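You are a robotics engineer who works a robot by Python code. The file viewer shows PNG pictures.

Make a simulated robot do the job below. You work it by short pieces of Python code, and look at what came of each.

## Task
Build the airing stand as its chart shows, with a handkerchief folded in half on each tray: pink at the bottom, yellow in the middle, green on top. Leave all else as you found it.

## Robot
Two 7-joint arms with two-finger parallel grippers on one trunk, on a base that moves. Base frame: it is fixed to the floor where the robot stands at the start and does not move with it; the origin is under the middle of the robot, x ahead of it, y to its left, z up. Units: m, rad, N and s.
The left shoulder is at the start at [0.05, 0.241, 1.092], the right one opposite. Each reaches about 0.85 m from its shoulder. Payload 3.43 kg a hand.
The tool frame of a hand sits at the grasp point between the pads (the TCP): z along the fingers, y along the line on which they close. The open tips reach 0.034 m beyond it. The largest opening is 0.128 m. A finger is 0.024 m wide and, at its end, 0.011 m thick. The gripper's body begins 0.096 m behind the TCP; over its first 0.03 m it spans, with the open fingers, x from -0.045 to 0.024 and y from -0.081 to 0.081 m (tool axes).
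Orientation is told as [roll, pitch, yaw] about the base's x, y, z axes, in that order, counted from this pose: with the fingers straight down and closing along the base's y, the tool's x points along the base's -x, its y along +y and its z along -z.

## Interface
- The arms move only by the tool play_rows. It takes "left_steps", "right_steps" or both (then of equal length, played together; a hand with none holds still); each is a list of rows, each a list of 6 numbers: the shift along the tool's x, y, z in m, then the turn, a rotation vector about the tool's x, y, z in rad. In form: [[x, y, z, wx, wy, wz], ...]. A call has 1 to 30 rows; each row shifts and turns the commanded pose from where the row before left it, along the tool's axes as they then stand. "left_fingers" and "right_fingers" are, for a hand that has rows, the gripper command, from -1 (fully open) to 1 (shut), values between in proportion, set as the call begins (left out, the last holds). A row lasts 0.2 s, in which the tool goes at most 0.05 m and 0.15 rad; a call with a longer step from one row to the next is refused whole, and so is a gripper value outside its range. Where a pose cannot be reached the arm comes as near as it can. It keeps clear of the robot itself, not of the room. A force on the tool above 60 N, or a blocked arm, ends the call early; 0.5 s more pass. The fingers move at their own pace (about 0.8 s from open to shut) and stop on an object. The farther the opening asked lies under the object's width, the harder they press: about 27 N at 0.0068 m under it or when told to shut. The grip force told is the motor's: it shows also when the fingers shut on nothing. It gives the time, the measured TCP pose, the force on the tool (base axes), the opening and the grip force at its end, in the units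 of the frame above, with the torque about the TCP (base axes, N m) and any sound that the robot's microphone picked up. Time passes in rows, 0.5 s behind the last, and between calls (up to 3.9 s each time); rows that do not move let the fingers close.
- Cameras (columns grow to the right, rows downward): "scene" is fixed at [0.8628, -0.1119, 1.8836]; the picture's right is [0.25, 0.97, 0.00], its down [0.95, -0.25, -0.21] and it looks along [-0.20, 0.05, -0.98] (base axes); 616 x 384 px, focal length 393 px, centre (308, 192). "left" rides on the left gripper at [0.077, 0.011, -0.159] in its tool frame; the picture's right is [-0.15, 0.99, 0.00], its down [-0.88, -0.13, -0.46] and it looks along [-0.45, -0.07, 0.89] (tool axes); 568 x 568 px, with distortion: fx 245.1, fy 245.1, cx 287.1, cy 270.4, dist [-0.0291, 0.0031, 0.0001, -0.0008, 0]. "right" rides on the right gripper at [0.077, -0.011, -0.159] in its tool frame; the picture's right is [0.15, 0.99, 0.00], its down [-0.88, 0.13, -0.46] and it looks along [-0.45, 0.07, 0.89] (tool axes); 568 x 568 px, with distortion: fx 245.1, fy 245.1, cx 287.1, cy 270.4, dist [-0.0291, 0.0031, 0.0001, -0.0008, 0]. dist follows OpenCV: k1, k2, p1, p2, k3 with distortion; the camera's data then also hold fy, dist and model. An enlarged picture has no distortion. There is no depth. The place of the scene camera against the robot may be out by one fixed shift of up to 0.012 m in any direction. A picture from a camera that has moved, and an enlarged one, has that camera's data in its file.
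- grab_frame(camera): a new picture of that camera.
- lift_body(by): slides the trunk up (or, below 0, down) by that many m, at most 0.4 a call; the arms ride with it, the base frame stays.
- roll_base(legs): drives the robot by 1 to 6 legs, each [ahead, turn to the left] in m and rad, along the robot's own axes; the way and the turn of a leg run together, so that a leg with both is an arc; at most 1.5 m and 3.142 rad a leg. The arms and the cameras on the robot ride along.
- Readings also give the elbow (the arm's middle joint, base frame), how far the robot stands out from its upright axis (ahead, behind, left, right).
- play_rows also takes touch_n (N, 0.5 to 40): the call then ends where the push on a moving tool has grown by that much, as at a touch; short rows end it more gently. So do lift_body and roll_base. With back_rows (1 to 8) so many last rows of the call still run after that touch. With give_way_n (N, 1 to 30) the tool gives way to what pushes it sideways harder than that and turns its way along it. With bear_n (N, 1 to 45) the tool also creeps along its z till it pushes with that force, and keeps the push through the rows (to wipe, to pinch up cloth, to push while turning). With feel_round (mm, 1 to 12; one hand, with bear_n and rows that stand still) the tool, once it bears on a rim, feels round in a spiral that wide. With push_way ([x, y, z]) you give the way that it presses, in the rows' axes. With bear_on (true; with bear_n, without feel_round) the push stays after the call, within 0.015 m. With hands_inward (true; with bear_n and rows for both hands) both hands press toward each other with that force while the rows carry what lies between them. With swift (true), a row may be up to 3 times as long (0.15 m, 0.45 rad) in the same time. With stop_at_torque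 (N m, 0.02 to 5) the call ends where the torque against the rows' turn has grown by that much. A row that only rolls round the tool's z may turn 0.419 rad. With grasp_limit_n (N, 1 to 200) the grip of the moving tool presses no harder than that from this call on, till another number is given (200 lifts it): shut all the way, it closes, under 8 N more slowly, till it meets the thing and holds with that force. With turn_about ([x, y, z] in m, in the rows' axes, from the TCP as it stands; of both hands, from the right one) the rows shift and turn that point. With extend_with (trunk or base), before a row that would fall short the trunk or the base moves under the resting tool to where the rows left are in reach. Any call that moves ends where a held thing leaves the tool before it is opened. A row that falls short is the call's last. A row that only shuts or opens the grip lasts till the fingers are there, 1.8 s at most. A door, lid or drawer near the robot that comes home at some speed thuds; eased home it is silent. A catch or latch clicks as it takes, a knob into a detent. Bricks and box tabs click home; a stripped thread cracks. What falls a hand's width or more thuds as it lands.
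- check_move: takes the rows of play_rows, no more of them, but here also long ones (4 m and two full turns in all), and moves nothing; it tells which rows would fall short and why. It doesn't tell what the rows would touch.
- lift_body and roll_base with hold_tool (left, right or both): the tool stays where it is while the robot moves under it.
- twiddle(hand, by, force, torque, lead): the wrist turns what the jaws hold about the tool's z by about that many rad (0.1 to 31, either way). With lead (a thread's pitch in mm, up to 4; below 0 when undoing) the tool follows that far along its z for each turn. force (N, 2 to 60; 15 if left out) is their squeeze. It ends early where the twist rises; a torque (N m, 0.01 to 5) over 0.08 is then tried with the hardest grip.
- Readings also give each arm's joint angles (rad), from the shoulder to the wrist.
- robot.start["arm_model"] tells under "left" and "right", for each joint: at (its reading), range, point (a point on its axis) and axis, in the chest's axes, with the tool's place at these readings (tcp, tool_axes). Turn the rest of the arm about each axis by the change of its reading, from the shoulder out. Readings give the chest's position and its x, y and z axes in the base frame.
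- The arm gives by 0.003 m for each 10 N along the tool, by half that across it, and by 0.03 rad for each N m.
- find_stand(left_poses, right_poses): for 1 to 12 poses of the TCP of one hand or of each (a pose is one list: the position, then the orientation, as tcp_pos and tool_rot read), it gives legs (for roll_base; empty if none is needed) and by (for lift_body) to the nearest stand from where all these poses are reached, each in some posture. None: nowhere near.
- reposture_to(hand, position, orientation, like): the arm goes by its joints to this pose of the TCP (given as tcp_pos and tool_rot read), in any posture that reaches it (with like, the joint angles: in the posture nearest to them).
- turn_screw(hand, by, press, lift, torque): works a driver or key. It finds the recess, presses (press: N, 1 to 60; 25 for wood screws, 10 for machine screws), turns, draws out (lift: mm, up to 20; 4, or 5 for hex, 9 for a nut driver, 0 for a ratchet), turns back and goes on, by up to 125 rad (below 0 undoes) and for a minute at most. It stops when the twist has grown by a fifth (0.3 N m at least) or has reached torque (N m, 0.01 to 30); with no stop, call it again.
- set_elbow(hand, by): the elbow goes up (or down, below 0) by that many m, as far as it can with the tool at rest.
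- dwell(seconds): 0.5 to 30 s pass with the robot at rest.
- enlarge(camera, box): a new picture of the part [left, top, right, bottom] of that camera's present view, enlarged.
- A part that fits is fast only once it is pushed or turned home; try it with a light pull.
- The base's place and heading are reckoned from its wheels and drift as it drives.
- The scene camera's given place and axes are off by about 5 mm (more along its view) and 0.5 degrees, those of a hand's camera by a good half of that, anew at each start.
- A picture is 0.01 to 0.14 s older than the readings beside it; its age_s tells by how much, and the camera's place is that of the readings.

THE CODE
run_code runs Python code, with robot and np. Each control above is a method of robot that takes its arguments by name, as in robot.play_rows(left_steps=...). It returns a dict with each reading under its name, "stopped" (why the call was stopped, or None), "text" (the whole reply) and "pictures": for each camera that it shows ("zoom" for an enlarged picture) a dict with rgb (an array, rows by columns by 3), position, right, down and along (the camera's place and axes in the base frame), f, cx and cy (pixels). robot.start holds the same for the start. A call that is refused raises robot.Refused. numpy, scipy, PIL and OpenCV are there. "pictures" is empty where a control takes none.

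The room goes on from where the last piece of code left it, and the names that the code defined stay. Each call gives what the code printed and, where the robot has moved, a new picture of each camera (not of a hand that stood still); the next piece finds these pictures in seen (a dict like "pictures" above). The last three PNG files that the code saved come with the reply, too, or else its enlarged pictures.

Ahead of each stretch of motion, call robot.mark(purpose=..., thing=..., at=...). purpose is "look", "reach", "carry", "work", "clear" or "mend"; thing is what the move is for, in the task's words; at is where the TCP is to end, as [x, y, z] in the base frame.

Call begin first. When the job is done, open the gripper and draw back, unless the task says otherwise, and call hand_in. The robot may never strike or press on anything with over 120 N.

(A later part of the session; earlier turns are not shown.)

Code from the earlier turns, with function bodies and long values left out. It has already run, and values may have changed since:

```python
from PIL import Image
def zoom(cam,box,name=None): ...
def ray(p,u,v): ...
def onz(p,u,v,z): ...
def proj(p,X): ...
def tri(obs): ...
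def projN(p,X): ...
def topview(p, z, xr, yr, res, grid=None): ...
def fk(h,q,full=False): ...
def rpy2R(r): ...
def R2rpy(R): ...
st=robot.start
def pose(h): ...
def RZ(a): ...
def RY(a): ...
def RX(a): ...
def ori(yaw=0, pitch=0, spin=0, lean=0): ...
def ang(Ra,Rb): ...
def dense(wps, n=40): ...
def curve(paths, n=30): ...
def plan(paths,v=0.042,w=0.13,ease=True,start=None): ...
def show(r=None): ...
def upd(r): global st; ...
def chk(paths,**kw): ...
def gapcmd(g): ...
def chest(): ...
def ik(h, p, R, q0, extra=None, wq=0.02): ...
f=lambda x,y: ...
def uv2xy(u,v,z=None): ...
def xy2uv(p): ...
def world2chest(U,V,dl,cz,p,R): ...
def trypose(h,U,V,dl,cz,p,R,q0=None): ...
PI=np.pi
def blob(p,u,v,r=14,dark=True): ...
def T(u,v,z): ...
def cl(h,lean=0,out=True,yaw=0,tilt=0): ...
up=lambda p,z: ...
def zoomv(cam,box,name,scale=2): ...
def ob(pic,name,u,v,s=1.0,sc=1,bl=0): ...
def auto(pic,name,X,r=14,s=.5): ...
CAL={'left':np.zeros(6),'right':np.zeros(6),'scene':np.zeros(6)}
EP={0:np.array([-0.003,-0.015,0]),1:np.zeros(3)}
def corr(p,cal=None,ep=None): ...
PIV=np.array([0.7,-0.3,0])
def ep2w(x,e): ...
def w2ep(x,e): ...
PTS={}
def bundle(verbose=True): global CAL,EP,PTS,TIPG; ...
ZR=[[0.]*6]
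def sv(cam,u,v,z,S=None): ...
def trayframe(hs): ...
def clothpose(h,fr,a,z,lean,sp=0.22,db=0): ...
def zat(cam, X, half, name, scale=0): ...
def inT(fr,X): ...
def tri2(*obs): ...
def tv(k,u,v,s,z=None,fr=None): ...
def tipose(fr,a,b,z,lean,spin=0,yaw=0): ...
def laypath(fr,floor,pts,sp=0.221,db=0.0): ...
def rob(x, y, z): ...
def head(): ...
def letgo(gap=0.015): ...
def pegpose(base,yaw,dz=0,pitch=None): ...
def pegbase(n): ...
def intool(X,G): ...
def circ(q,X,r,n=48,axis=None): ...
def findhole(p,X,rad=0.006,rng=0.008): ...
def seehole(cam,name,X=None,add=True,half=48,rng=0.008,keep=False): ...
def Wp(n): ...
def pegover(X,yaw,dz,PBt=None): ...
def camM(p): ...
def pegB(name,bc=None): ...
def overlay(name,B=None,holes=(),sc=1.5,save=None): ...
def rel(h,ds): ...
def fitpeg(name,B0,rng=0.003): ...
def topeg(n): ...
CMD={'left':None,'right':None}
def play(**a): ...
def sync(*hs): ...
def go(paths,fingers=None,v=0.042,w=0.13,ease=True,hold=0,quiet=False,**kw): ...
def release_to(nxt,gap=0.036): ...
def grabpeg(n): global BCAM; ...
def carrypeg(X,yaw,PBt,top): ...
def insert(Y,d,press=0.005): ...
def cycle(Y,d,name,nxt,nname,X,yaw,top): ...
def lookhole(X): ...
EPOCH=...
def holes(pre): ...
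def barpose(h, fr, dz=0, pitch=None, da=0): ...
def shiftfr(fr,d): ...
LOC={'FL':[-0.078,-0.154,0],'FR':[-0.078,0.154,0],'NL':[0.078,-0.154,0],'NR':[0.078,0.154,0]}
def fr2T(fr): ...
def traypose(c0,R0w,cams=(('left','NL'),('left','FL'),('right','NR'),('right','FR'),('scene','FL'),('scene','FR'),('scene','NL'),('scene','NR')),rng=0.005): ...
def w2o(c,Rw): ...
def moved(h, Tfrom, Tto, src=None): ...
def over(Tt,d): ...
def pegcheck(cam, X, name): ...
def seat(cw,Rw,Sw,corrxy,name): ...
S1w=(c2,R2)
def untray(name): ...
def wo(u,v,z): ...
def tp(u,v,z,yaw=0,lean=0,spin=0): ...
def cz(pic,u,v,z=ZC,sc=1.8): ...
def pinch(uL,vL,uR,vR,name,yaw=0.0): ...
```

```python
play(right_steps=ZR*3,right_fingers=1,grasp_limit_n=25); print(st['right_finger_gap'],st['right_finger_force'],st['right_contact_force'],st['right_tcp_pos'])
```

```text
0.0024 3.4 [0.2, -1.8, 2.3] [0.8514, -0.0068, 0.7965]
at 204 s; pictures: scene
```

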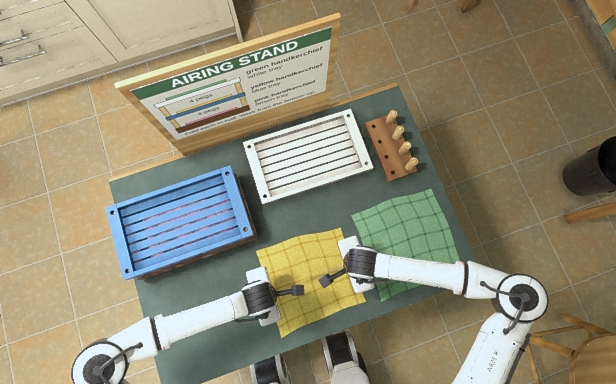

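```python
go({'left':[tp(0.848,-0.304,0.785,0,0,-PI/2)],'right':[tp(0.848,-0.0762,0.779,0,0,PI/2)]},{'left':gapcmd(0.042),'right':1},v=0.015,hold=1,grasp_limit_n=200)
zoomv('left',[140,80,440,380],'cL',1.8);zoomv('right',[140,0,440,300],'cR',1.8);
```

```text
end off by left [ 0.5 -0.9 -2.1] mm
t 205.2 stopped None base [1.2622, -0.2047, -3.137] chest z 1.0868 out [0.48, 0.28, 0.37, 0.52]
  left [0.8691, -0.2351, 0.8169] [-0.002, 0.0, -1.497] F [-0.6, 0.4, -0.3] M [-0.05, -0.26, -0.13] gap 0.042 0.0 q [1.77, 0.291, -1.895, 1.829, -1.449, 1.267, -0.016] el [0.914, -0.519, 1.14]
  right [0.8509, -0.0078, 0.813] [0.002, 0.002, 1.653] F [0.2, -1.6, 0.5] M [0.49, -0.11, 0.07] gap 0.0024 3.9 q [1.737, 0.836, -1.897, 2.005, -1.555, 1.339, -0.497] el [0.988, 0.252, 1.117]
   left joints allow a turn about the tool's z of [2.967, -3.491]
   right joints allow a turn about the tool's z of [3.491, -2.443]
at 205 s; pictures: scene, right, left, cL.png, cR.png
```

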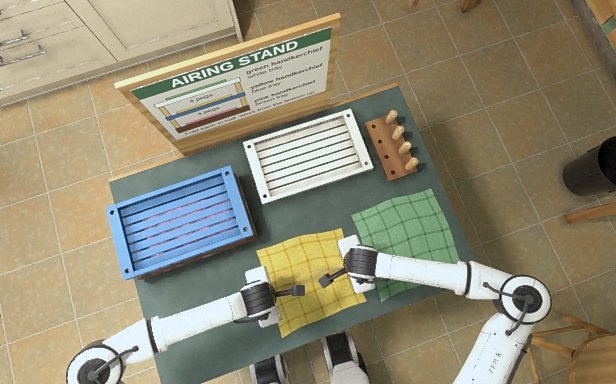

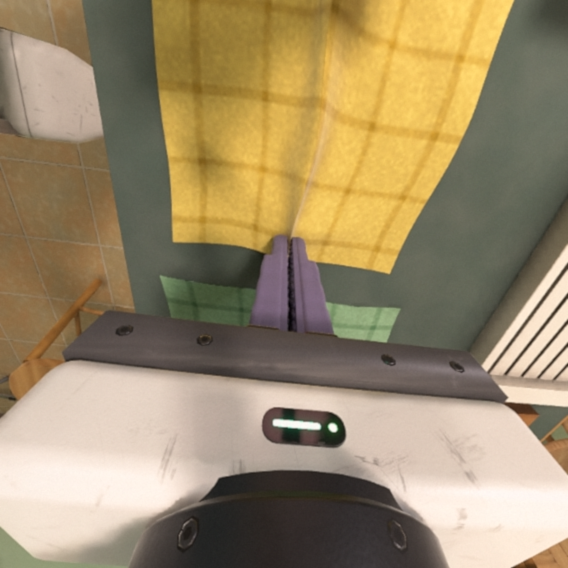

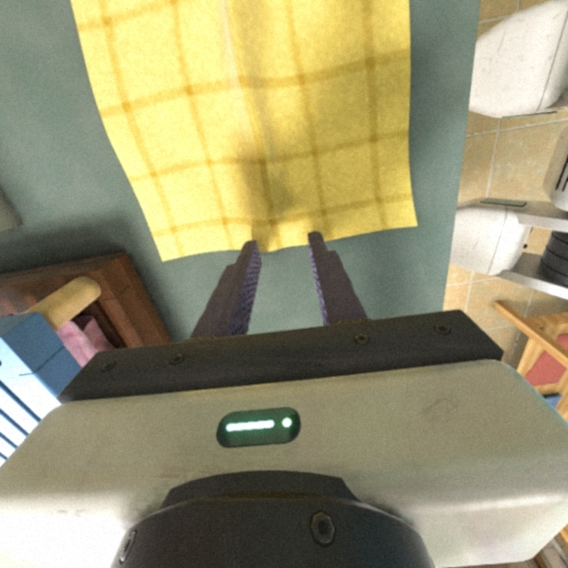

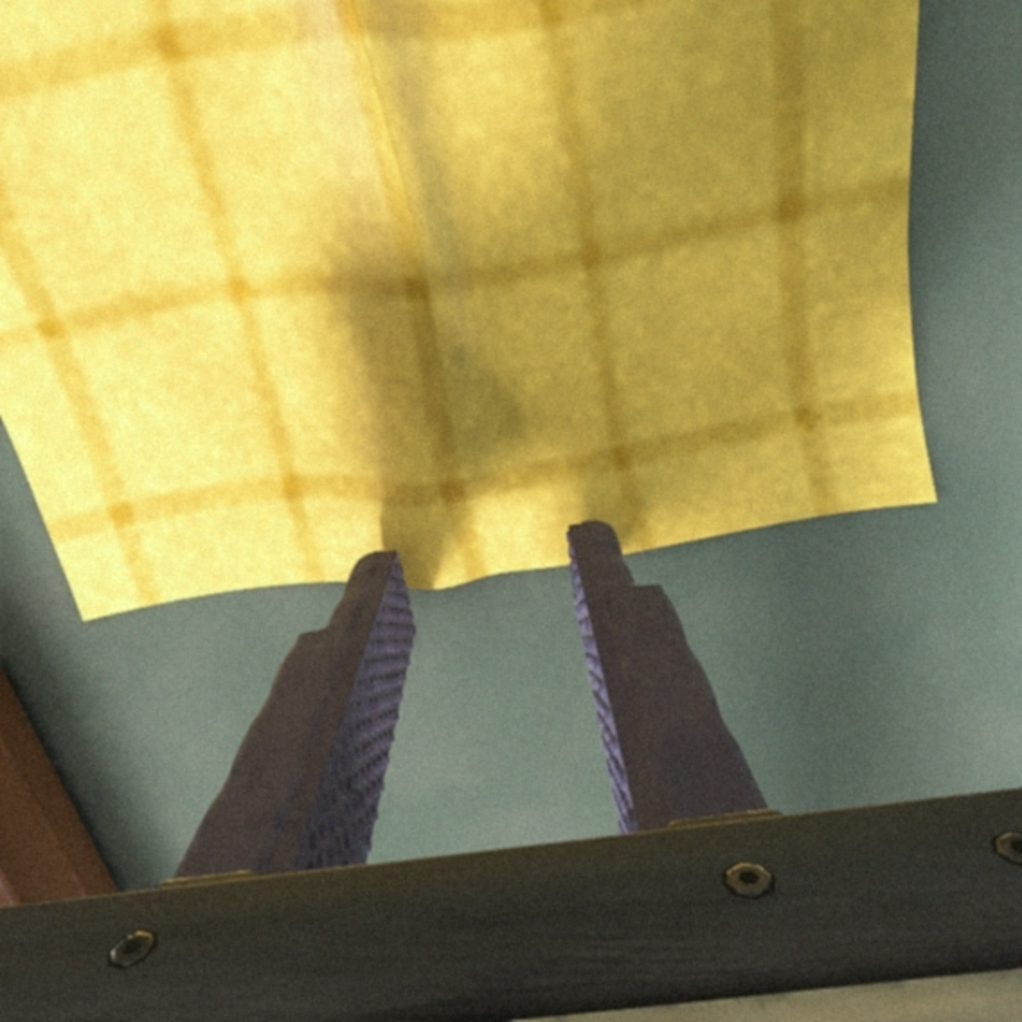

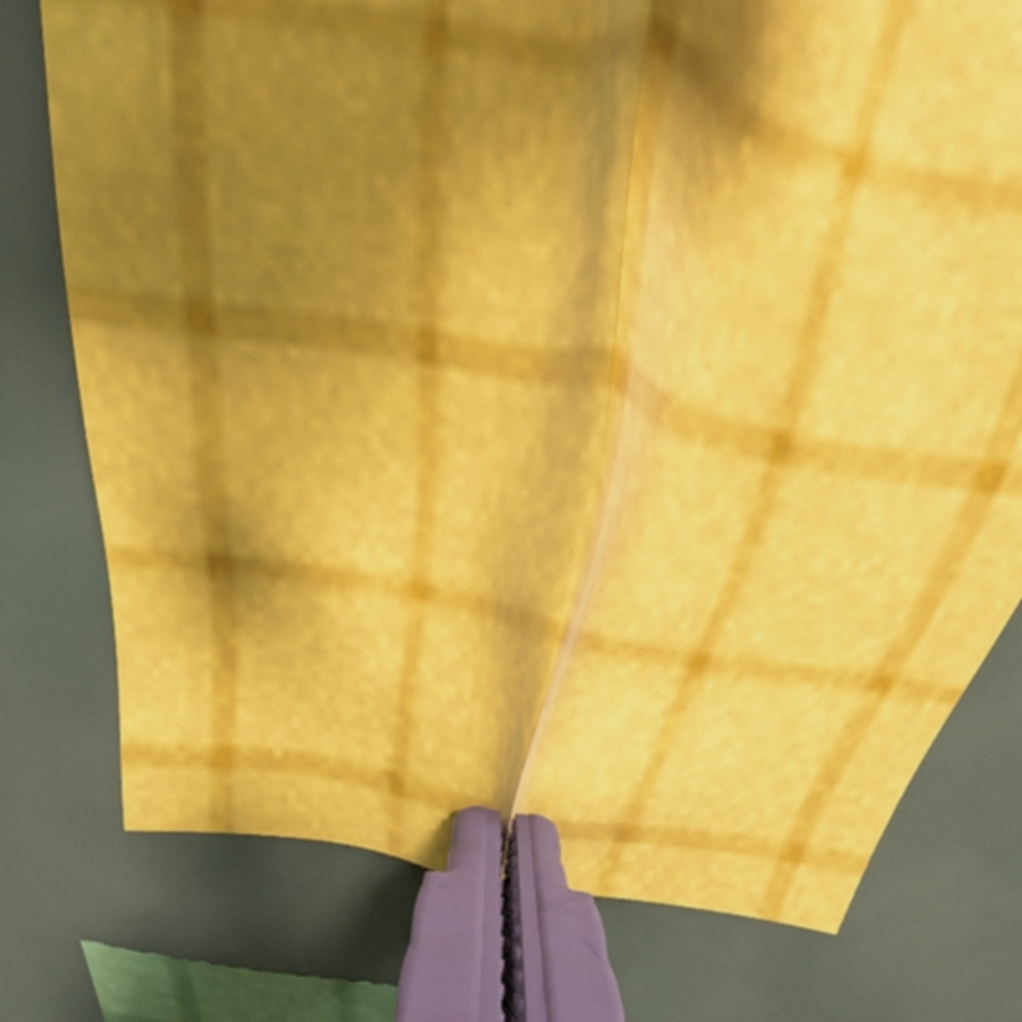

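```python
a,b=cz('cL',85,621),cz('cL',937,502); print(a,b,(a+b)/2,cz('cL',475,579),cz('cL',435,588,0.768))
e=cz('cL',475,579); um=(a[0]+b[0])/2
sync('left')
go({'left':[tp(um,e[1]+0.011,0.7635,0,0,-PI/2)]},{'left':gapcmd(0.046)},v=0.012,quiet=True)
play(left_steps=ZR*3,bear_n=6.5); print(st['left_tcp_pos'],st['left_contact_force'])
zoomv('left',[140,80,440,380],'cL0',1.5)
play(left_steps=ZR*5,left_fingers=1,bear_n=6.5); show()
zoomv('left',[140,80,440,380],'cL',1.8);
```

```text
[ 0.7262 -0.3091  0.7615] [ 0.9721 -0.3112  0.7615] [ 0.8492 -0.3102  0.7615] [ 0.8427 -0.3139  0.7615] [ 0.8317 -0.3122  0.768 ]
[0.8694, -0.2327, 0.7954] [1.0, -2.1, 4.8]
t 209.8 stopped None base [1.2622, -0.2047, -3.137] chest z 1.0869 out [0.48, 0.28, 0.37, 0.52]
  left [0.8688, -0.2322, 0.7952] [-0.002, 0.0, -1.494] F [0.0, -2.0, 8.3] M [0.25, 0.02, -0.06] gap 0.0022 21.0 q [1.728, 0.272, -1.922, 1.81, -1.492, 1.239, -0.002] el [0.911, -0.514, 1.128]
  right [0.8511, -0.0078, 0.8127] [0.002, 0.0, 1.651] F [0.1, -1.4, 0.5] M [0.46, -0.12, 0.06] gap 0.0024 3.9 q [1.735, 0.836, -1.897, 2.004, -1.557, 1.339, -0.497] el [0.988, 0.252, 1.117]
   left_mean force [0.13, -1.54, 6.18]
   right_mean force [0.12, -1.47, 0.48]
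   left joints allow a turn about the tool's z of [2.967, -2.967]
at 210 s; pictures: scene, left, cL0.png, cL.png
```

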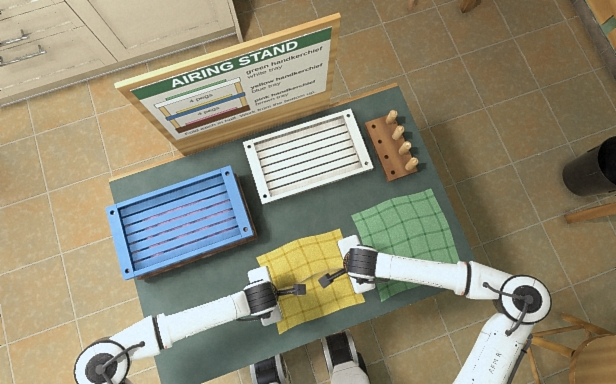

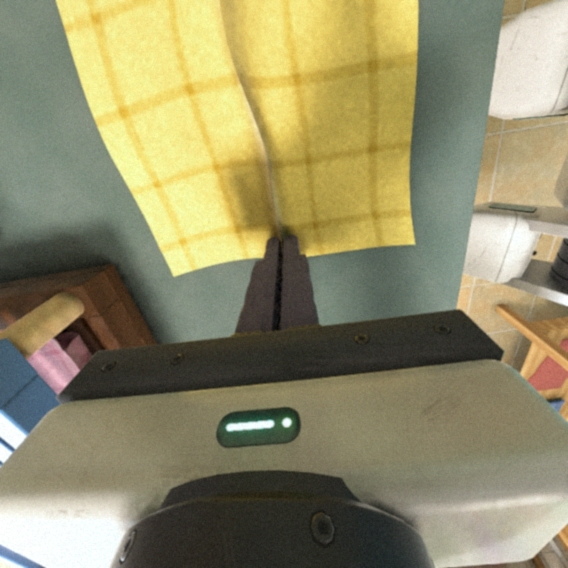

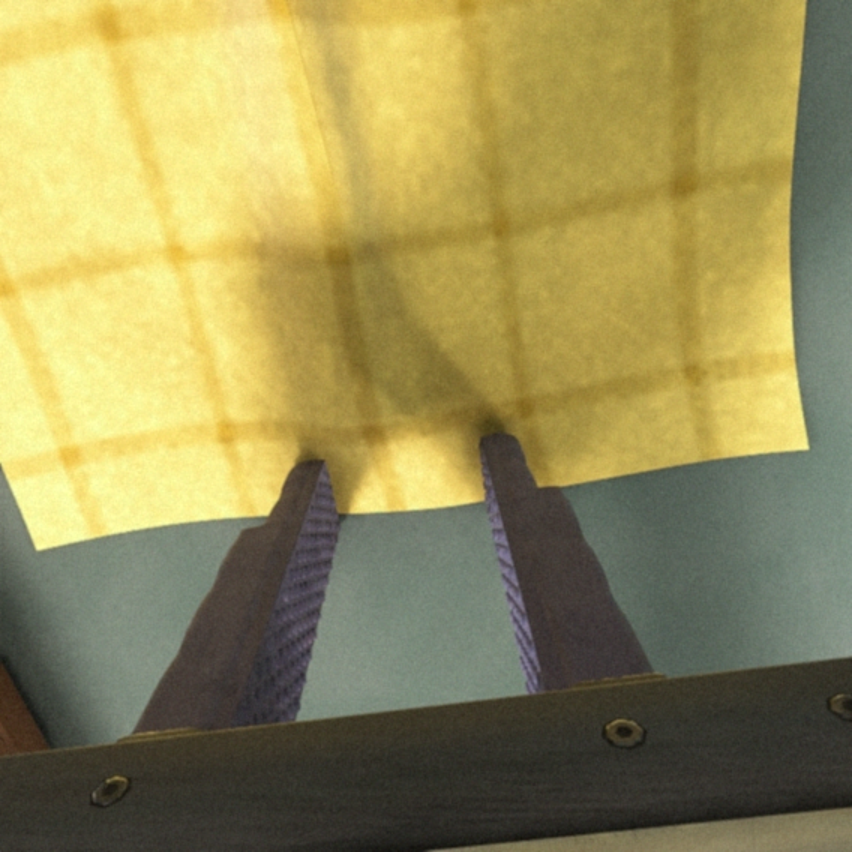

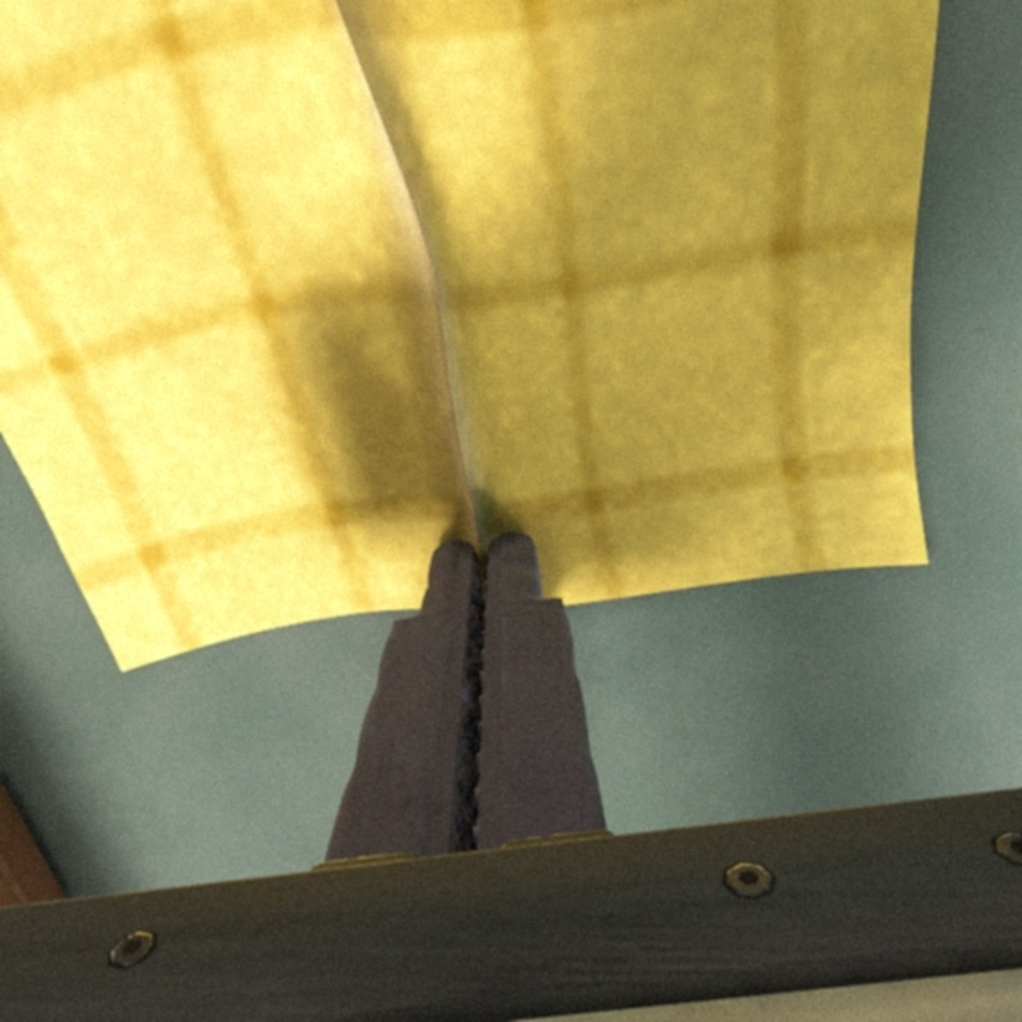

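```python
show(); print(EP,EPOCH,PIV); print(LOC); print(S1w); print(CAL)
print([ (k,np.round(xy2uv(v),4)) for k,v in PTS.items()])
print(cz('cL',123,671),cz('cL',929,564), xy2uv(ep2w(pose('left')[0]+pose('left')[1][:,2]*0.034,EP[EPOCH])))
for cam in ['scene','left','right']:
    p=robot.grab_frame(camera=cam)['pictures'][cam]
    im=Image.fromarray(p['rgb']); im.resize((im.width*2,im.height*2),Image.BICUBIC).save(cam+'_now.png')
```

```text
t 209.8 stopped None base [1.2622, -0.2047, -3.137] chest z 1.0869 out [0.48, 0.28, 0.37, 0.52]
  left [0.8688, -0.2322, 0.7952] [-0.002, 0.0, -1.494] F [0.0, -2.0, 8.3] M [0.25, 0.02, -0.06] gap 0.0022 21.0 q [1.728, 0.272, -1.922, 1.81, -1.492, 1.239, -0.002] el [0.911, -0.514, 1.128]
  right [0.8511, -0.0078, 0.8127] [0.002, 0.0, 1.651] F [0.1, -1.4, 0.5] M [0.46, -0.12, 0.06] gap 0.0024 3.9 q [1.735, 0.836, -1.897, 2.004, -1.557, 1.339, -0.497] el [0.988, 0.252, 1.117]
   left_mean force [0.13, -1.54, 6.18]
   right_mean force [0.12, -1.47, 0.48]
   left joints allow a turn about the tool's z of [2.967, -2.967]
{1: array([0., 0., 0.]), 0: array([-0.0235, -0.0226, -0.0061]), 2: array([ 0.001 ,  0.0011, -0.0023]), 3: array([ 0.0011, -0.0014,  0.0023])} 3 [ 0.7 -0.3  0. ]
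{'FL': [-0.078, -0.154, 0], 'FR': [-0.078, 0.154, 0], 'NL': [0.078, -0.154, 0], 'NR': [0.078, 0.154, 0]}
(array([ 0.6369, -0.4122,  0.883 ]), array([[ 0.9949, -0.1004,  0.0006],
       [ 0.1004,  0.9949, -0.0017],
       [-0.0004,  0.0017,  1.    ]]))
{'left': array([ 0.0035,  0.0009, -0.0031, -0.0006, -0.0033,  0.0049]), 'right': array([-0.0017,  0.0001, -0.0032, -0.0005,  0.0014, -0.0006]), 'scene': array([-0.0136, -0.0166, -0.0019, -0.0021,  0.001 , -0.0151])}
[('blFL', array([ 0.4321, -0.2369,  0.8086])), ('blFR', array([0.4327, 0.0709, 0.8089])), ('blNL', array([ 0.5881, -0.2372,  0.8084])), ('blNR', array([0.5885, 0.0707, 0.8092])), ('blcNR', array([0.6071, 0.0847, 0.8088])), ('brFL', array([ 0.5266, -0.6176,  0.8026])), ('brFR', array([ 0.5204, -0.3095,  0.8026])), ('brNL', array([ 0.6825, -0.6145,  0.8028])), ('brNR', array([ 0.6764, -0.3064,  0.8025])), ('pg00', array([0.6384, 0.135 , 0.8476])), ('pg01', array([0.5885, 0.134 , 0.847 ])), ('pg02', array([0.5385, 0.1325, 0.8472])), ('pg03', array([0.4878, 0.1316, 0.8459])), ('pg10', array([0.6371, 0.1851, 0.847 ])), ('pg11', array([0.587 , 0.1839, 0.8467])), ('pg12', array([0.5375, 0.1823, 0.8473])), ('pg13', array([0.4872, 0.1812, 0.8465])), ('pk00', array([ 0.748 , -0.5802,  0.7625])), ('pk02', array([ 0.7412, -0.4828,  0.7613])), ('pk04', array([ 0.7498, -0.382 ,  0.7621])), ('pk12', array([ 0.7919, -0.4777,  0.7622])), ('pk20', array([ 0.8468, -0.5797,  0.767 ])), ('pk22', array([ 0.843 , -0.4791,  0.762 ])), ('pk24', array([ 0.8505, -0.3779,  0.7607])), ('pk32', array([ 0.894 , -0.4835,  0.7606])), ('pk40', array([ 0.9456, -0.5816,  0.7632])), ('pk42', array([ 0.9447, -0.4837,  0.7612])), ('pk44', array([ 0.9494, -0.3851,  0.7605])), ('pkFL', array([ 0.7268, -0.6113,  0.76  ])), ('pkFR', array([ 0.7274, -0.3613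,  0.7639])), ('pkNL', array([ 0.9797, -0.6125,  0.7619])), ('pkNR', array([ 0.9784, -0.3631,  0.7624])), ('rk0', array([0.658 , 0.1162, 0.7808])), ('rk1', array([0.6566, 0.2053, 0.7811])), ('sh00', array([0.6383, 0.1352, 0.8373])), ('sh11', array([0.5867, 0.1844, 0.8368])), ('sh12', array([0.5368, 0.1832, 0.8363])), ('ylFL', array([ 0.7208, -0.3148,  0.7609])), ('ylNL', array([ 0.974 , -0.3171,  0.7615]))]
[ 0.7444 -0.3145  0.7615] [ 0.9607 -0.3159  0.7615] [ 0.8483 -0.302   0.7612]
at 210 s; pictures: scene_now.png, left_now.png, right_now.png
```

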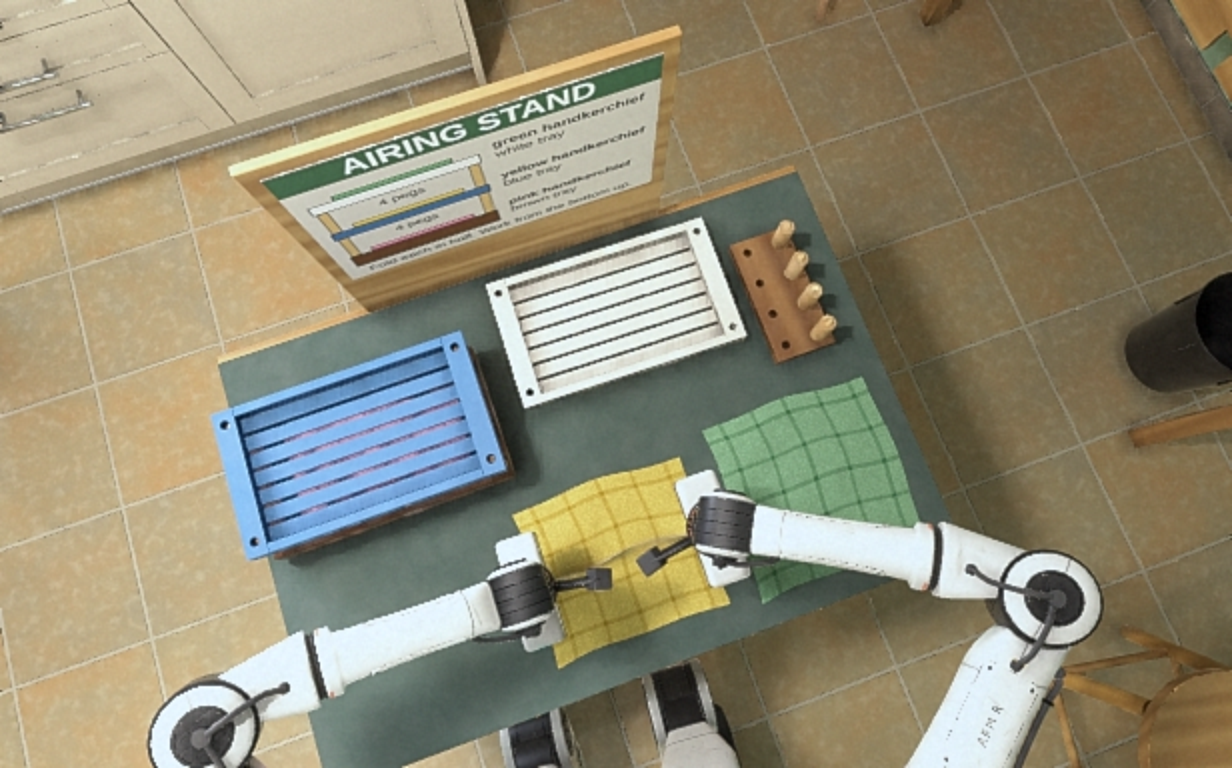

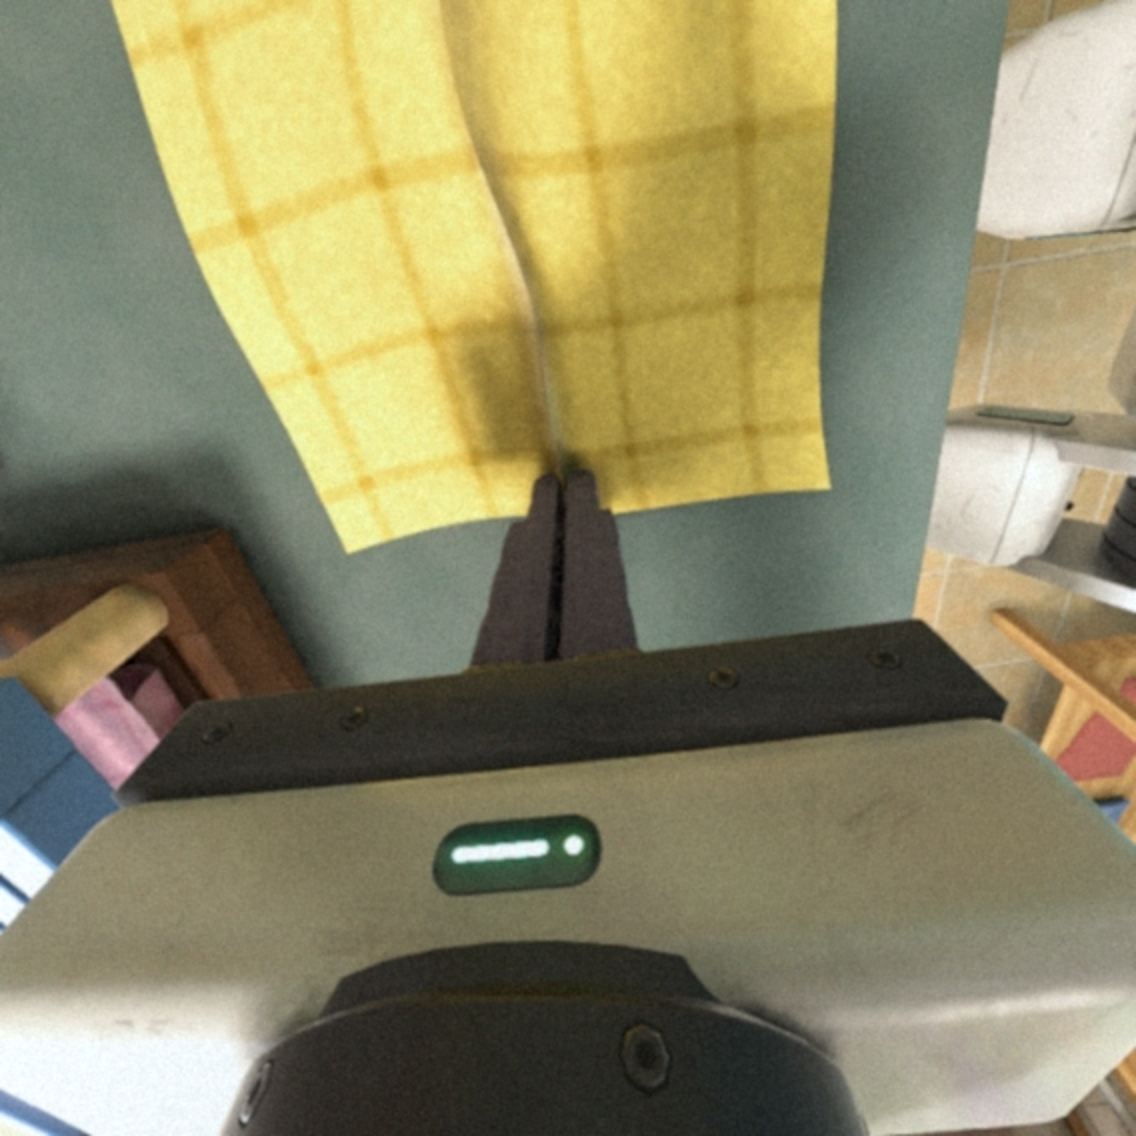

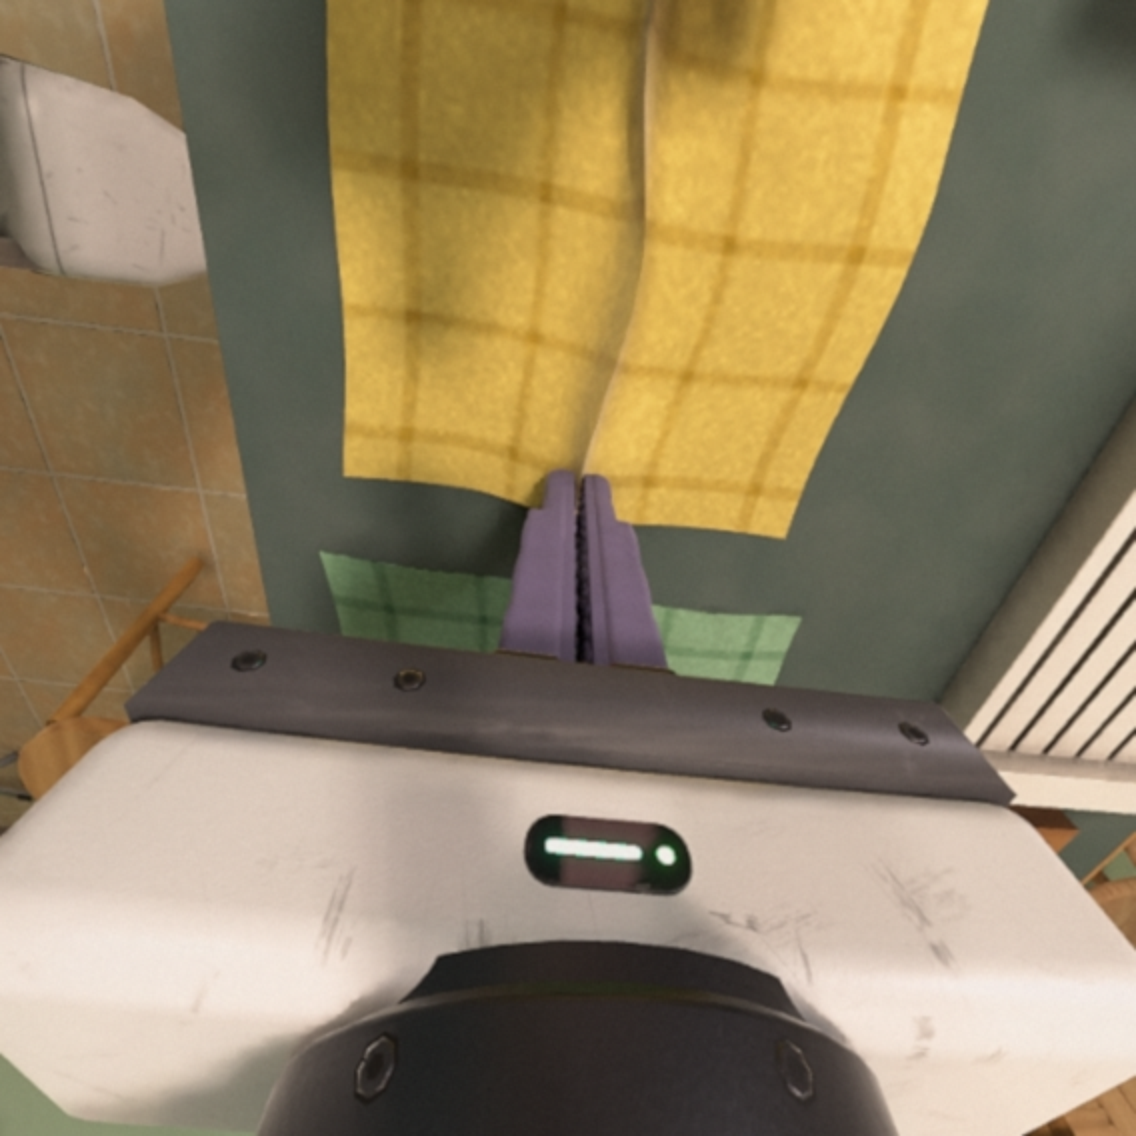

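```python
hsB=[w2ep(S1w[0]+S1w[1]@np.array(LOC[n]),EP[EPOCH]) for n in ['FL','FR','NL','NR']]
BL=trayframe(hsB); FLB=S1w[0][2]-0.015
print(BL,FLB, CMD)
sync('left')
def liftpath(uL,vL,uR,vR,fr,floor,sp):
    P={}
    for h,u,v,s in [('left',uL,vL,-1),('right',uR,vR,1)]:
        P[h]=[tp(u,v,0.82,0,0,s*PI/2),tp(u,v,0.90,0,0.12,s*PI/2)]
    return P
P=liftpath(0.848,-0.303,0.848,-0.076,BL,FLB,0.228)
for h,s,v in [('left',-1,-0.303),('right',1,-0.076)]:
    P[h]+=[tp(0.80,v-0.10,1.01,0,0.4,s*PI/2),clothpose(h,BL,0.0,FLB+0.165,0.62,0.228),clothpose(h,BL,-0.115,FLB+0.155,0.68,0.228)]
L=laypath(BL,FLB,[(-0.127,0.125,0.68),(-0.122,0.09,0.68),(-0.09,0.068,0.68),(-0.04,0.052,0.67),(0.01,0.034,0.66),(0.044,0.014,0.66)],sp=0.228)
chk(P)
chk({h:P[h]+L[h] for h in P})
```

```text
(array([ 0.6356, -0.4106,  0.883 ]), array([0.9952, 0.0981, 0.    ]), array([-0.0981,  0.9952,  0.    ]), np.float64(-3.0433023638835763)) 0.8679609341247944 {'left': None, 'right': None}
18 rows: right hand would fall short: row 16, 17, 18 (row 16: the arm would meet the robot's body; short by 0.005 m and 0.0 rad; no clear posture reaches the last pose from here; it does with the base 0.1 m ahead and 0.0 to the left; it does with the tool turned by [-0.314, 0.349, 0.227] rad about the base axes; with extend_with the robot looks for a place from which the rows are in reach)
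24 rows: right hand would fall short: row 16, 17, 18 (row 16: the arm would meet the robot's body; short by 0.013 m and 0.0 rad; the last pose is in reach with the trunk moved by -0.05 m; with extend_with the robot looks for a place from which the rows are in reach)
at 210 s; pictures: scene
```

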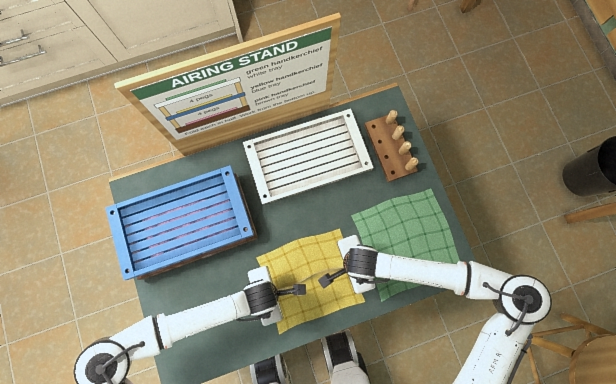

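```python
sync()
P={}
for h,s,v in [('left',-1,-0.303),('right',1,-0.076)]:
    P[h]=[tp(0.848,v,0.82,0,0,s*PI/2),tp(0.846,v,0.90,0,0.12,s*PI/2),tp(0.80,v-0.02,1.025,0,0.40,s*PI/2)]
r=chk(P)
if 'every row' in r['text']:
    robot.mark(purpose='work',thing='lift the yellow handkerchief by its middle line so that it folds in half',at=list(P['right'][-1][0]))
    go(P,v=0.03)
```

```text
8 rows: every row is in reach
  end off by left [-2.  -0.1 -2.6] mm
  end off by right [-1.4  0.4  0.2] mm
t 212.5 stopped None base [1.2622, -0.2047, -3.137] chest z 1.0864 out [0.47, 0.28, 0.39, 0.52]
  left [0.8335, -0.2559, 1.0537] [-0.393, -0.005, -1.492] F [1.1, 0.2, -0.2] M [0.23, -0.13, -0.28] gap 0.0022 21.6 q [2.21, 0.379, -1.642, 1.862, -1.347, 1.559, -0.035] el [0.974, -0.544, 1.261]
  right [0.8164, -0.0291, 1.0565] [0.398, -0.005, 1.644] F [0.6, -2.0, 1.9] M [0.29, 0.05, -0.08] gap 0.0024 3.5 q [2.175, 0.822, -1.627, 2.014, -1.395, 1.578, -0.445] el [1.021, 0.248, 1.214]
   left joints allow a turn about the tool's z of [2.967, -3.491]
   right joints allow a turn about the tool's z of [3.491, -2.443]
at 212 s; pictures: scene, right, left
```

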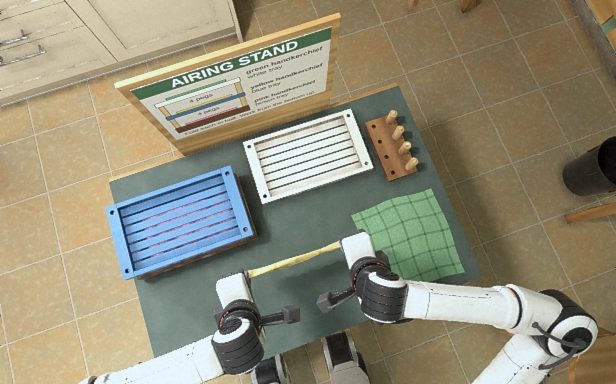

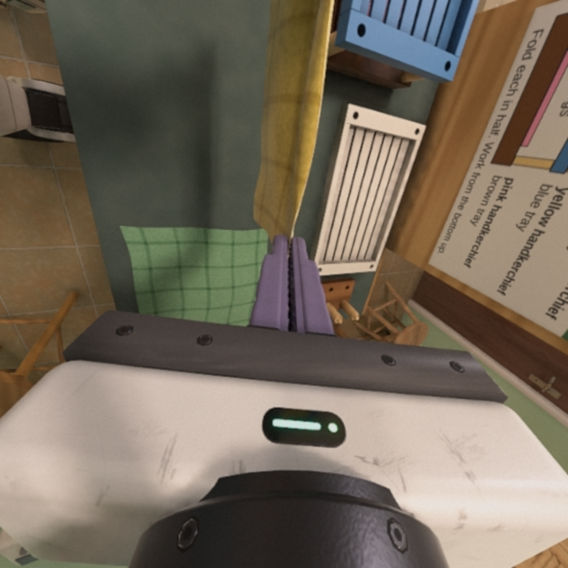

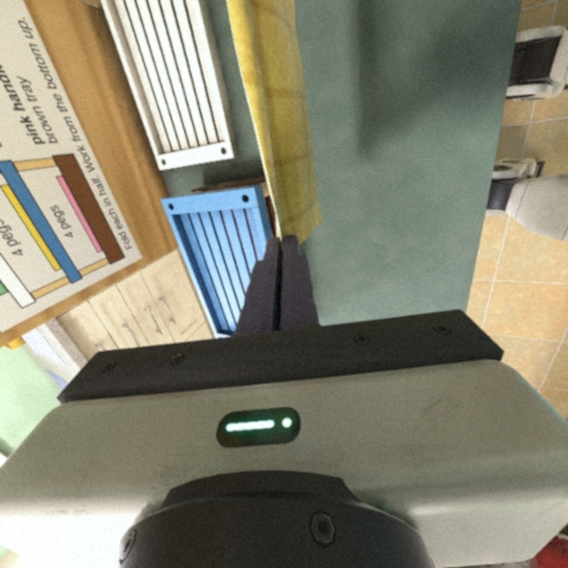

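```python
robot.mark(purpose='carry',thing='folded yellow handkerchief to the blue tray',at=list(rob(0,0,0)+RZ(0.2)@(pose('right')[0]-rob(0,0,0))))
upd(robot.roll_base(legs=[[0,0.2]])); show(); sync()
EP[4]=EP[3].copy(); EPOCH=4
def blueframe():
    return trayframe([w2ep(S1w[0]+S1w[1]@np.array(LOC[n]),EP[EPOCH]) for n in ['FL','FR','NL','NR']])
BL=blueframe()
c2,R2=traypose(S1w[0],S1w[1],cams=(('left','FR'),('left','NR'),('left','FL'),('right','FR'),('right','NR'),('right','FL'),('right','NL')))
```

```text
t 214.0 stopped None base [1.259, -0.211, -2.93] chest z 1.0864 out [0.47, 0.28, 0.39, 0.52]
  left [0.8522, -0.34, 1.0536] [-0.391, -0.007, -1.29] F [1.2, -0.1, 0.0] M [0.16, 0.04, -0.21] gap 0.0022 21.0 q [2.21, 0.375, -1.642, 1.861, -1.347, 1.559, -0.035] el [1.047, -0.594, 1.262]
  right [0.7901, -0.1216, 1.0563] [0.4, 0.002, 1.847] F [1.7, -0.8, 1.6] M [0.18, 0.27, 0.13] gap 0.0024 3.2 q [2.173, 0.827, -1.625, 2.016, -1.396, 1.573, -0.445] el [0.936, 0.192, 1.213]
  left FR [ 3.  -0.8] 0.59 5.91 True
  left NR [ 2.4 -0.9] 0.62 6.0 True
  left FL [ 1.9 -0.7] 0.52 5.79 True
  right FR [ 1.8 -0.6] 0.59 5.93 True
  right NR [ 1.5 -0.5] 0.63 6.02 True
  pose delta mm [ 1.1 -1.  -1.1] rot [-0.0035  0.0019  0.0013] rms 0.76
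at 215 s; pictures: scene, right, left, 418_zoom.png, 420_zoom.png, 422_zoom.png
```

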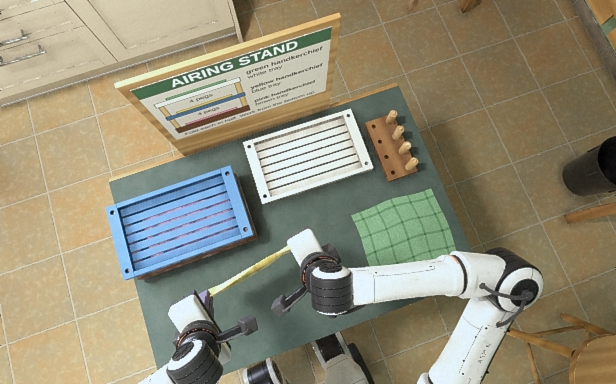

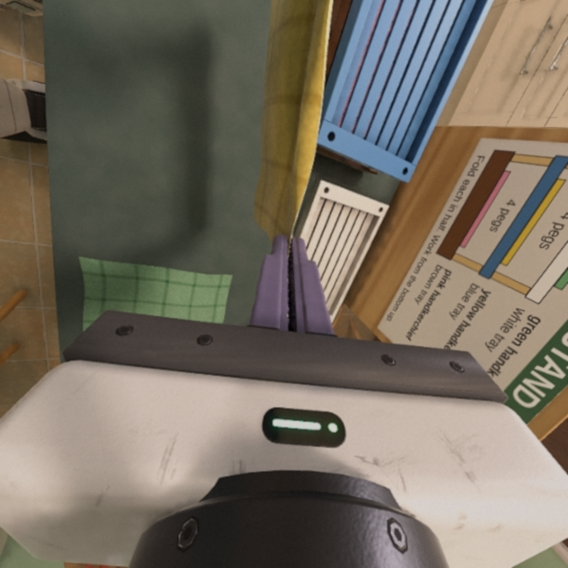

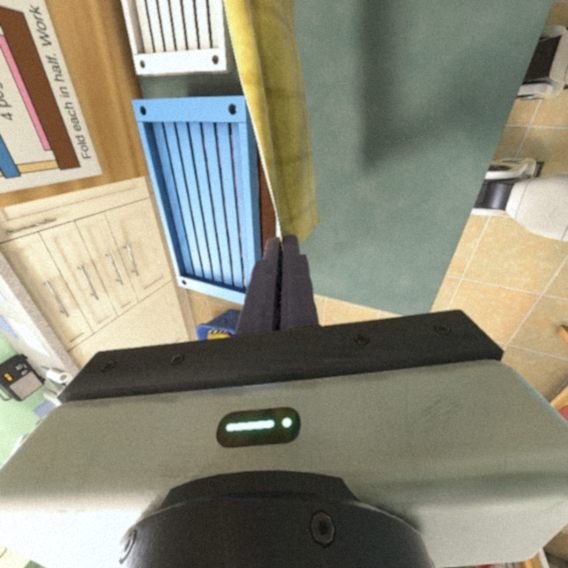

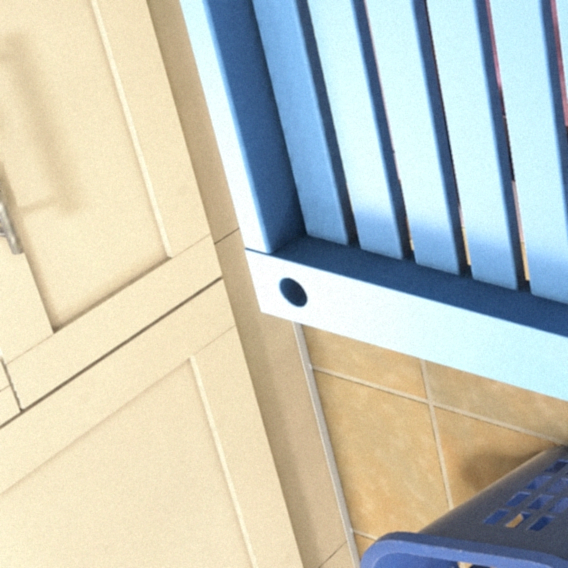

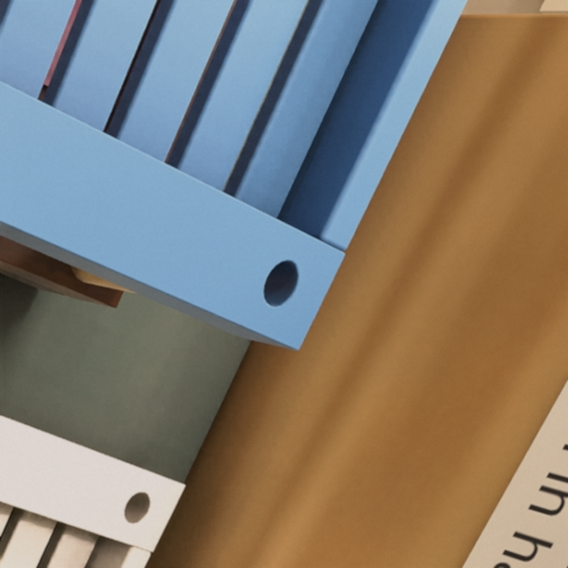

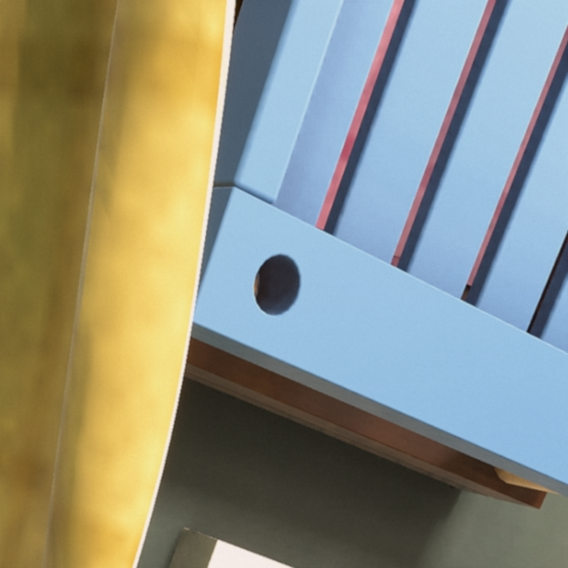

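```python
EP[4]=EP[3]-np.array([0.0015,-0.0008,0]); BL=blueframe()
SP=0.227
P={h:[clothpose(h,BL,0.05,FLB+0.16,0.56,SP),clothpose(h,BL,-0.085,FLB+0.152,0.66,SP),clothpose(h,BL,-0.127,FLB+0.128,0.68,SP)] for h in ['left','right']}
L=laypath(BL,FLB,[(-0.122,0.09,0.68),(-0.09,0.068,0.68),(-0.04,0.052,0.67),(0.01,0.034,0.66),(0.044,0.014,0.66)],sp=SP)
for h in P: print(h,inT(BL,pose(h)[0]+pose(h)[1][:,2]*0.034))
r=chk({h:P[h]+L[h] for h in P})
if 'every row' in r['text']:
    robot.mark(purpose='carry',thing='folded yellow handkerchief to the blue tray',at=list(P['right'][-1][0]))
    go(P,v=0.026)
```

```text
left [0.2084 0.0474 1.0222]
right [0.1677 0.271  1.025 ]
17 rows: every row is in reach
t 219.1 stopped None base [1.259, -0.211, -2.93] chest z 1.087 out [0.8, 0.28, 0.36, 0.3]
  left [0.543, -0.5347, 1.0224] [-0.681, -0.002, -1.471] F [3.3, 0.2, -0.5] M [0.21, 0.29, -0.17] gap 0.0022 21.5 q [1.81, 0.255, -1.67, 0.7, -1.634, 1.084, -1.189] el [0.983, -0.571, 1.157]
  right [0.5211, -0.3087, 1.0212] [0.681, -0.002, 1.667] F [2.4, -1.2, 1.8] M [0.17, 0.1, 0.24] gap 0.0024 3.5 q [1.841, -0.08, -1.773, 0.571, -1.721, 1.19, -0.75] el [0.88, -0.084, 1.165]
   left joints allow a turn about the tool's z of [1.745, -4.189]
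   right joints allow a turn about the tool's z of [3.665, -2.269]
at 219 s; pictures: scene, right, left
```

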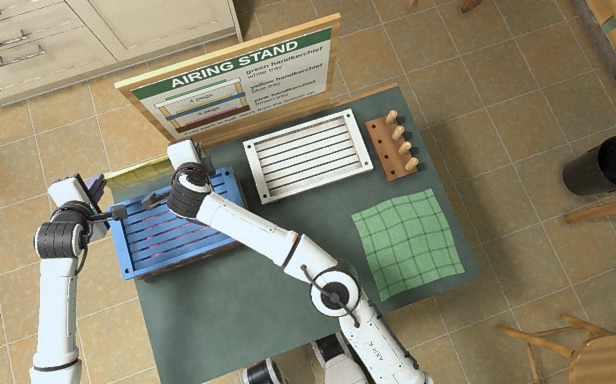

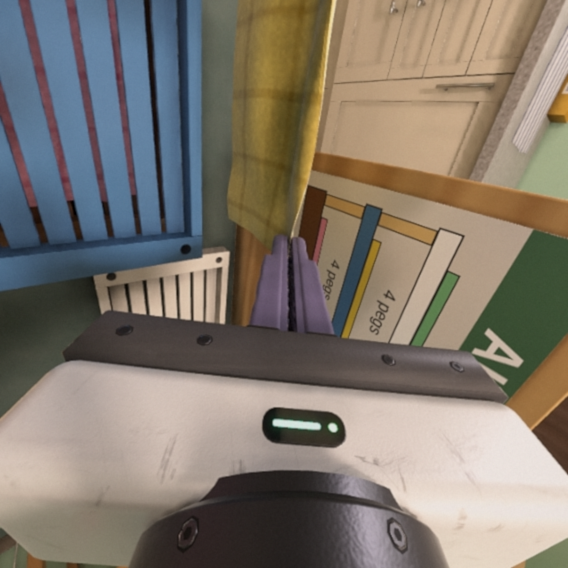

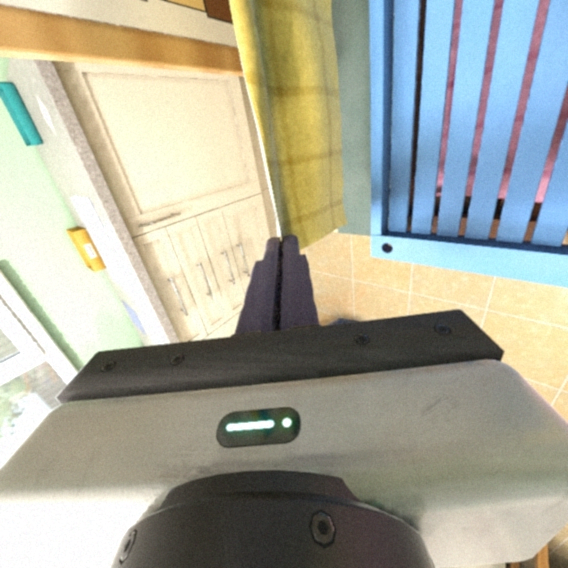

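```python
for cam,uv in [('left',(345,224)),('right',(228,216))]:
    p=dict(seen[cam]); p['cam']=cam; p['epoch']=EPOCH
    print(cam,inT(BL,w2ep(onz(corr(p),*uv,FLB+0.128-0.108),EP[EPOCH])))
robot.mark(purpose='carry',thing='lay the folded yellow handkerchief on the blue tray',at=list(L['right'][-1][0]))
go(L,v=0.014)
zat('scene',S1w[0],70,'sc',2)
```

```text
left [-0.1256 -0.1278  0.888 ]
right [-0.1255  0.1169  0.888 ]
t 223.1 stopped None base [1.259, -0.211, -2.93] chest z 1.0861 out [0.63, 0.28, 0.52, 0.35]
  left [0.7127, -0.5184, 0.9087] [-0.658, 0.005, -1.47] F [0.1, 0.1, 0.3] M [0.17, -0.13, -0.24] gap 0.0022 21.1 q [1.829, 0.784, -1.876, 1.81, -1.998, 1.033, -0.482] el [1.081, -0.699, 1.14]
  right [0.6906, -0.292, 0.909] [0.656, -0.005, 1.667] F [0.2, -0.2, 1.8] M [0.02, -0.1, 0.13] gap 0.0024 3.8 q [1.89, 0.223, -1.925, 1.648, -1.955, 1.264, 0.072] el [0.865, 0.009, 1.176]
   left joints allow a turn about the tool's z of [2.618, -3.665]
   right joints allow a turn about the tool's z of [3.491, -3.142]
at 223 s; pictures: scene, right, left, sc.png
```

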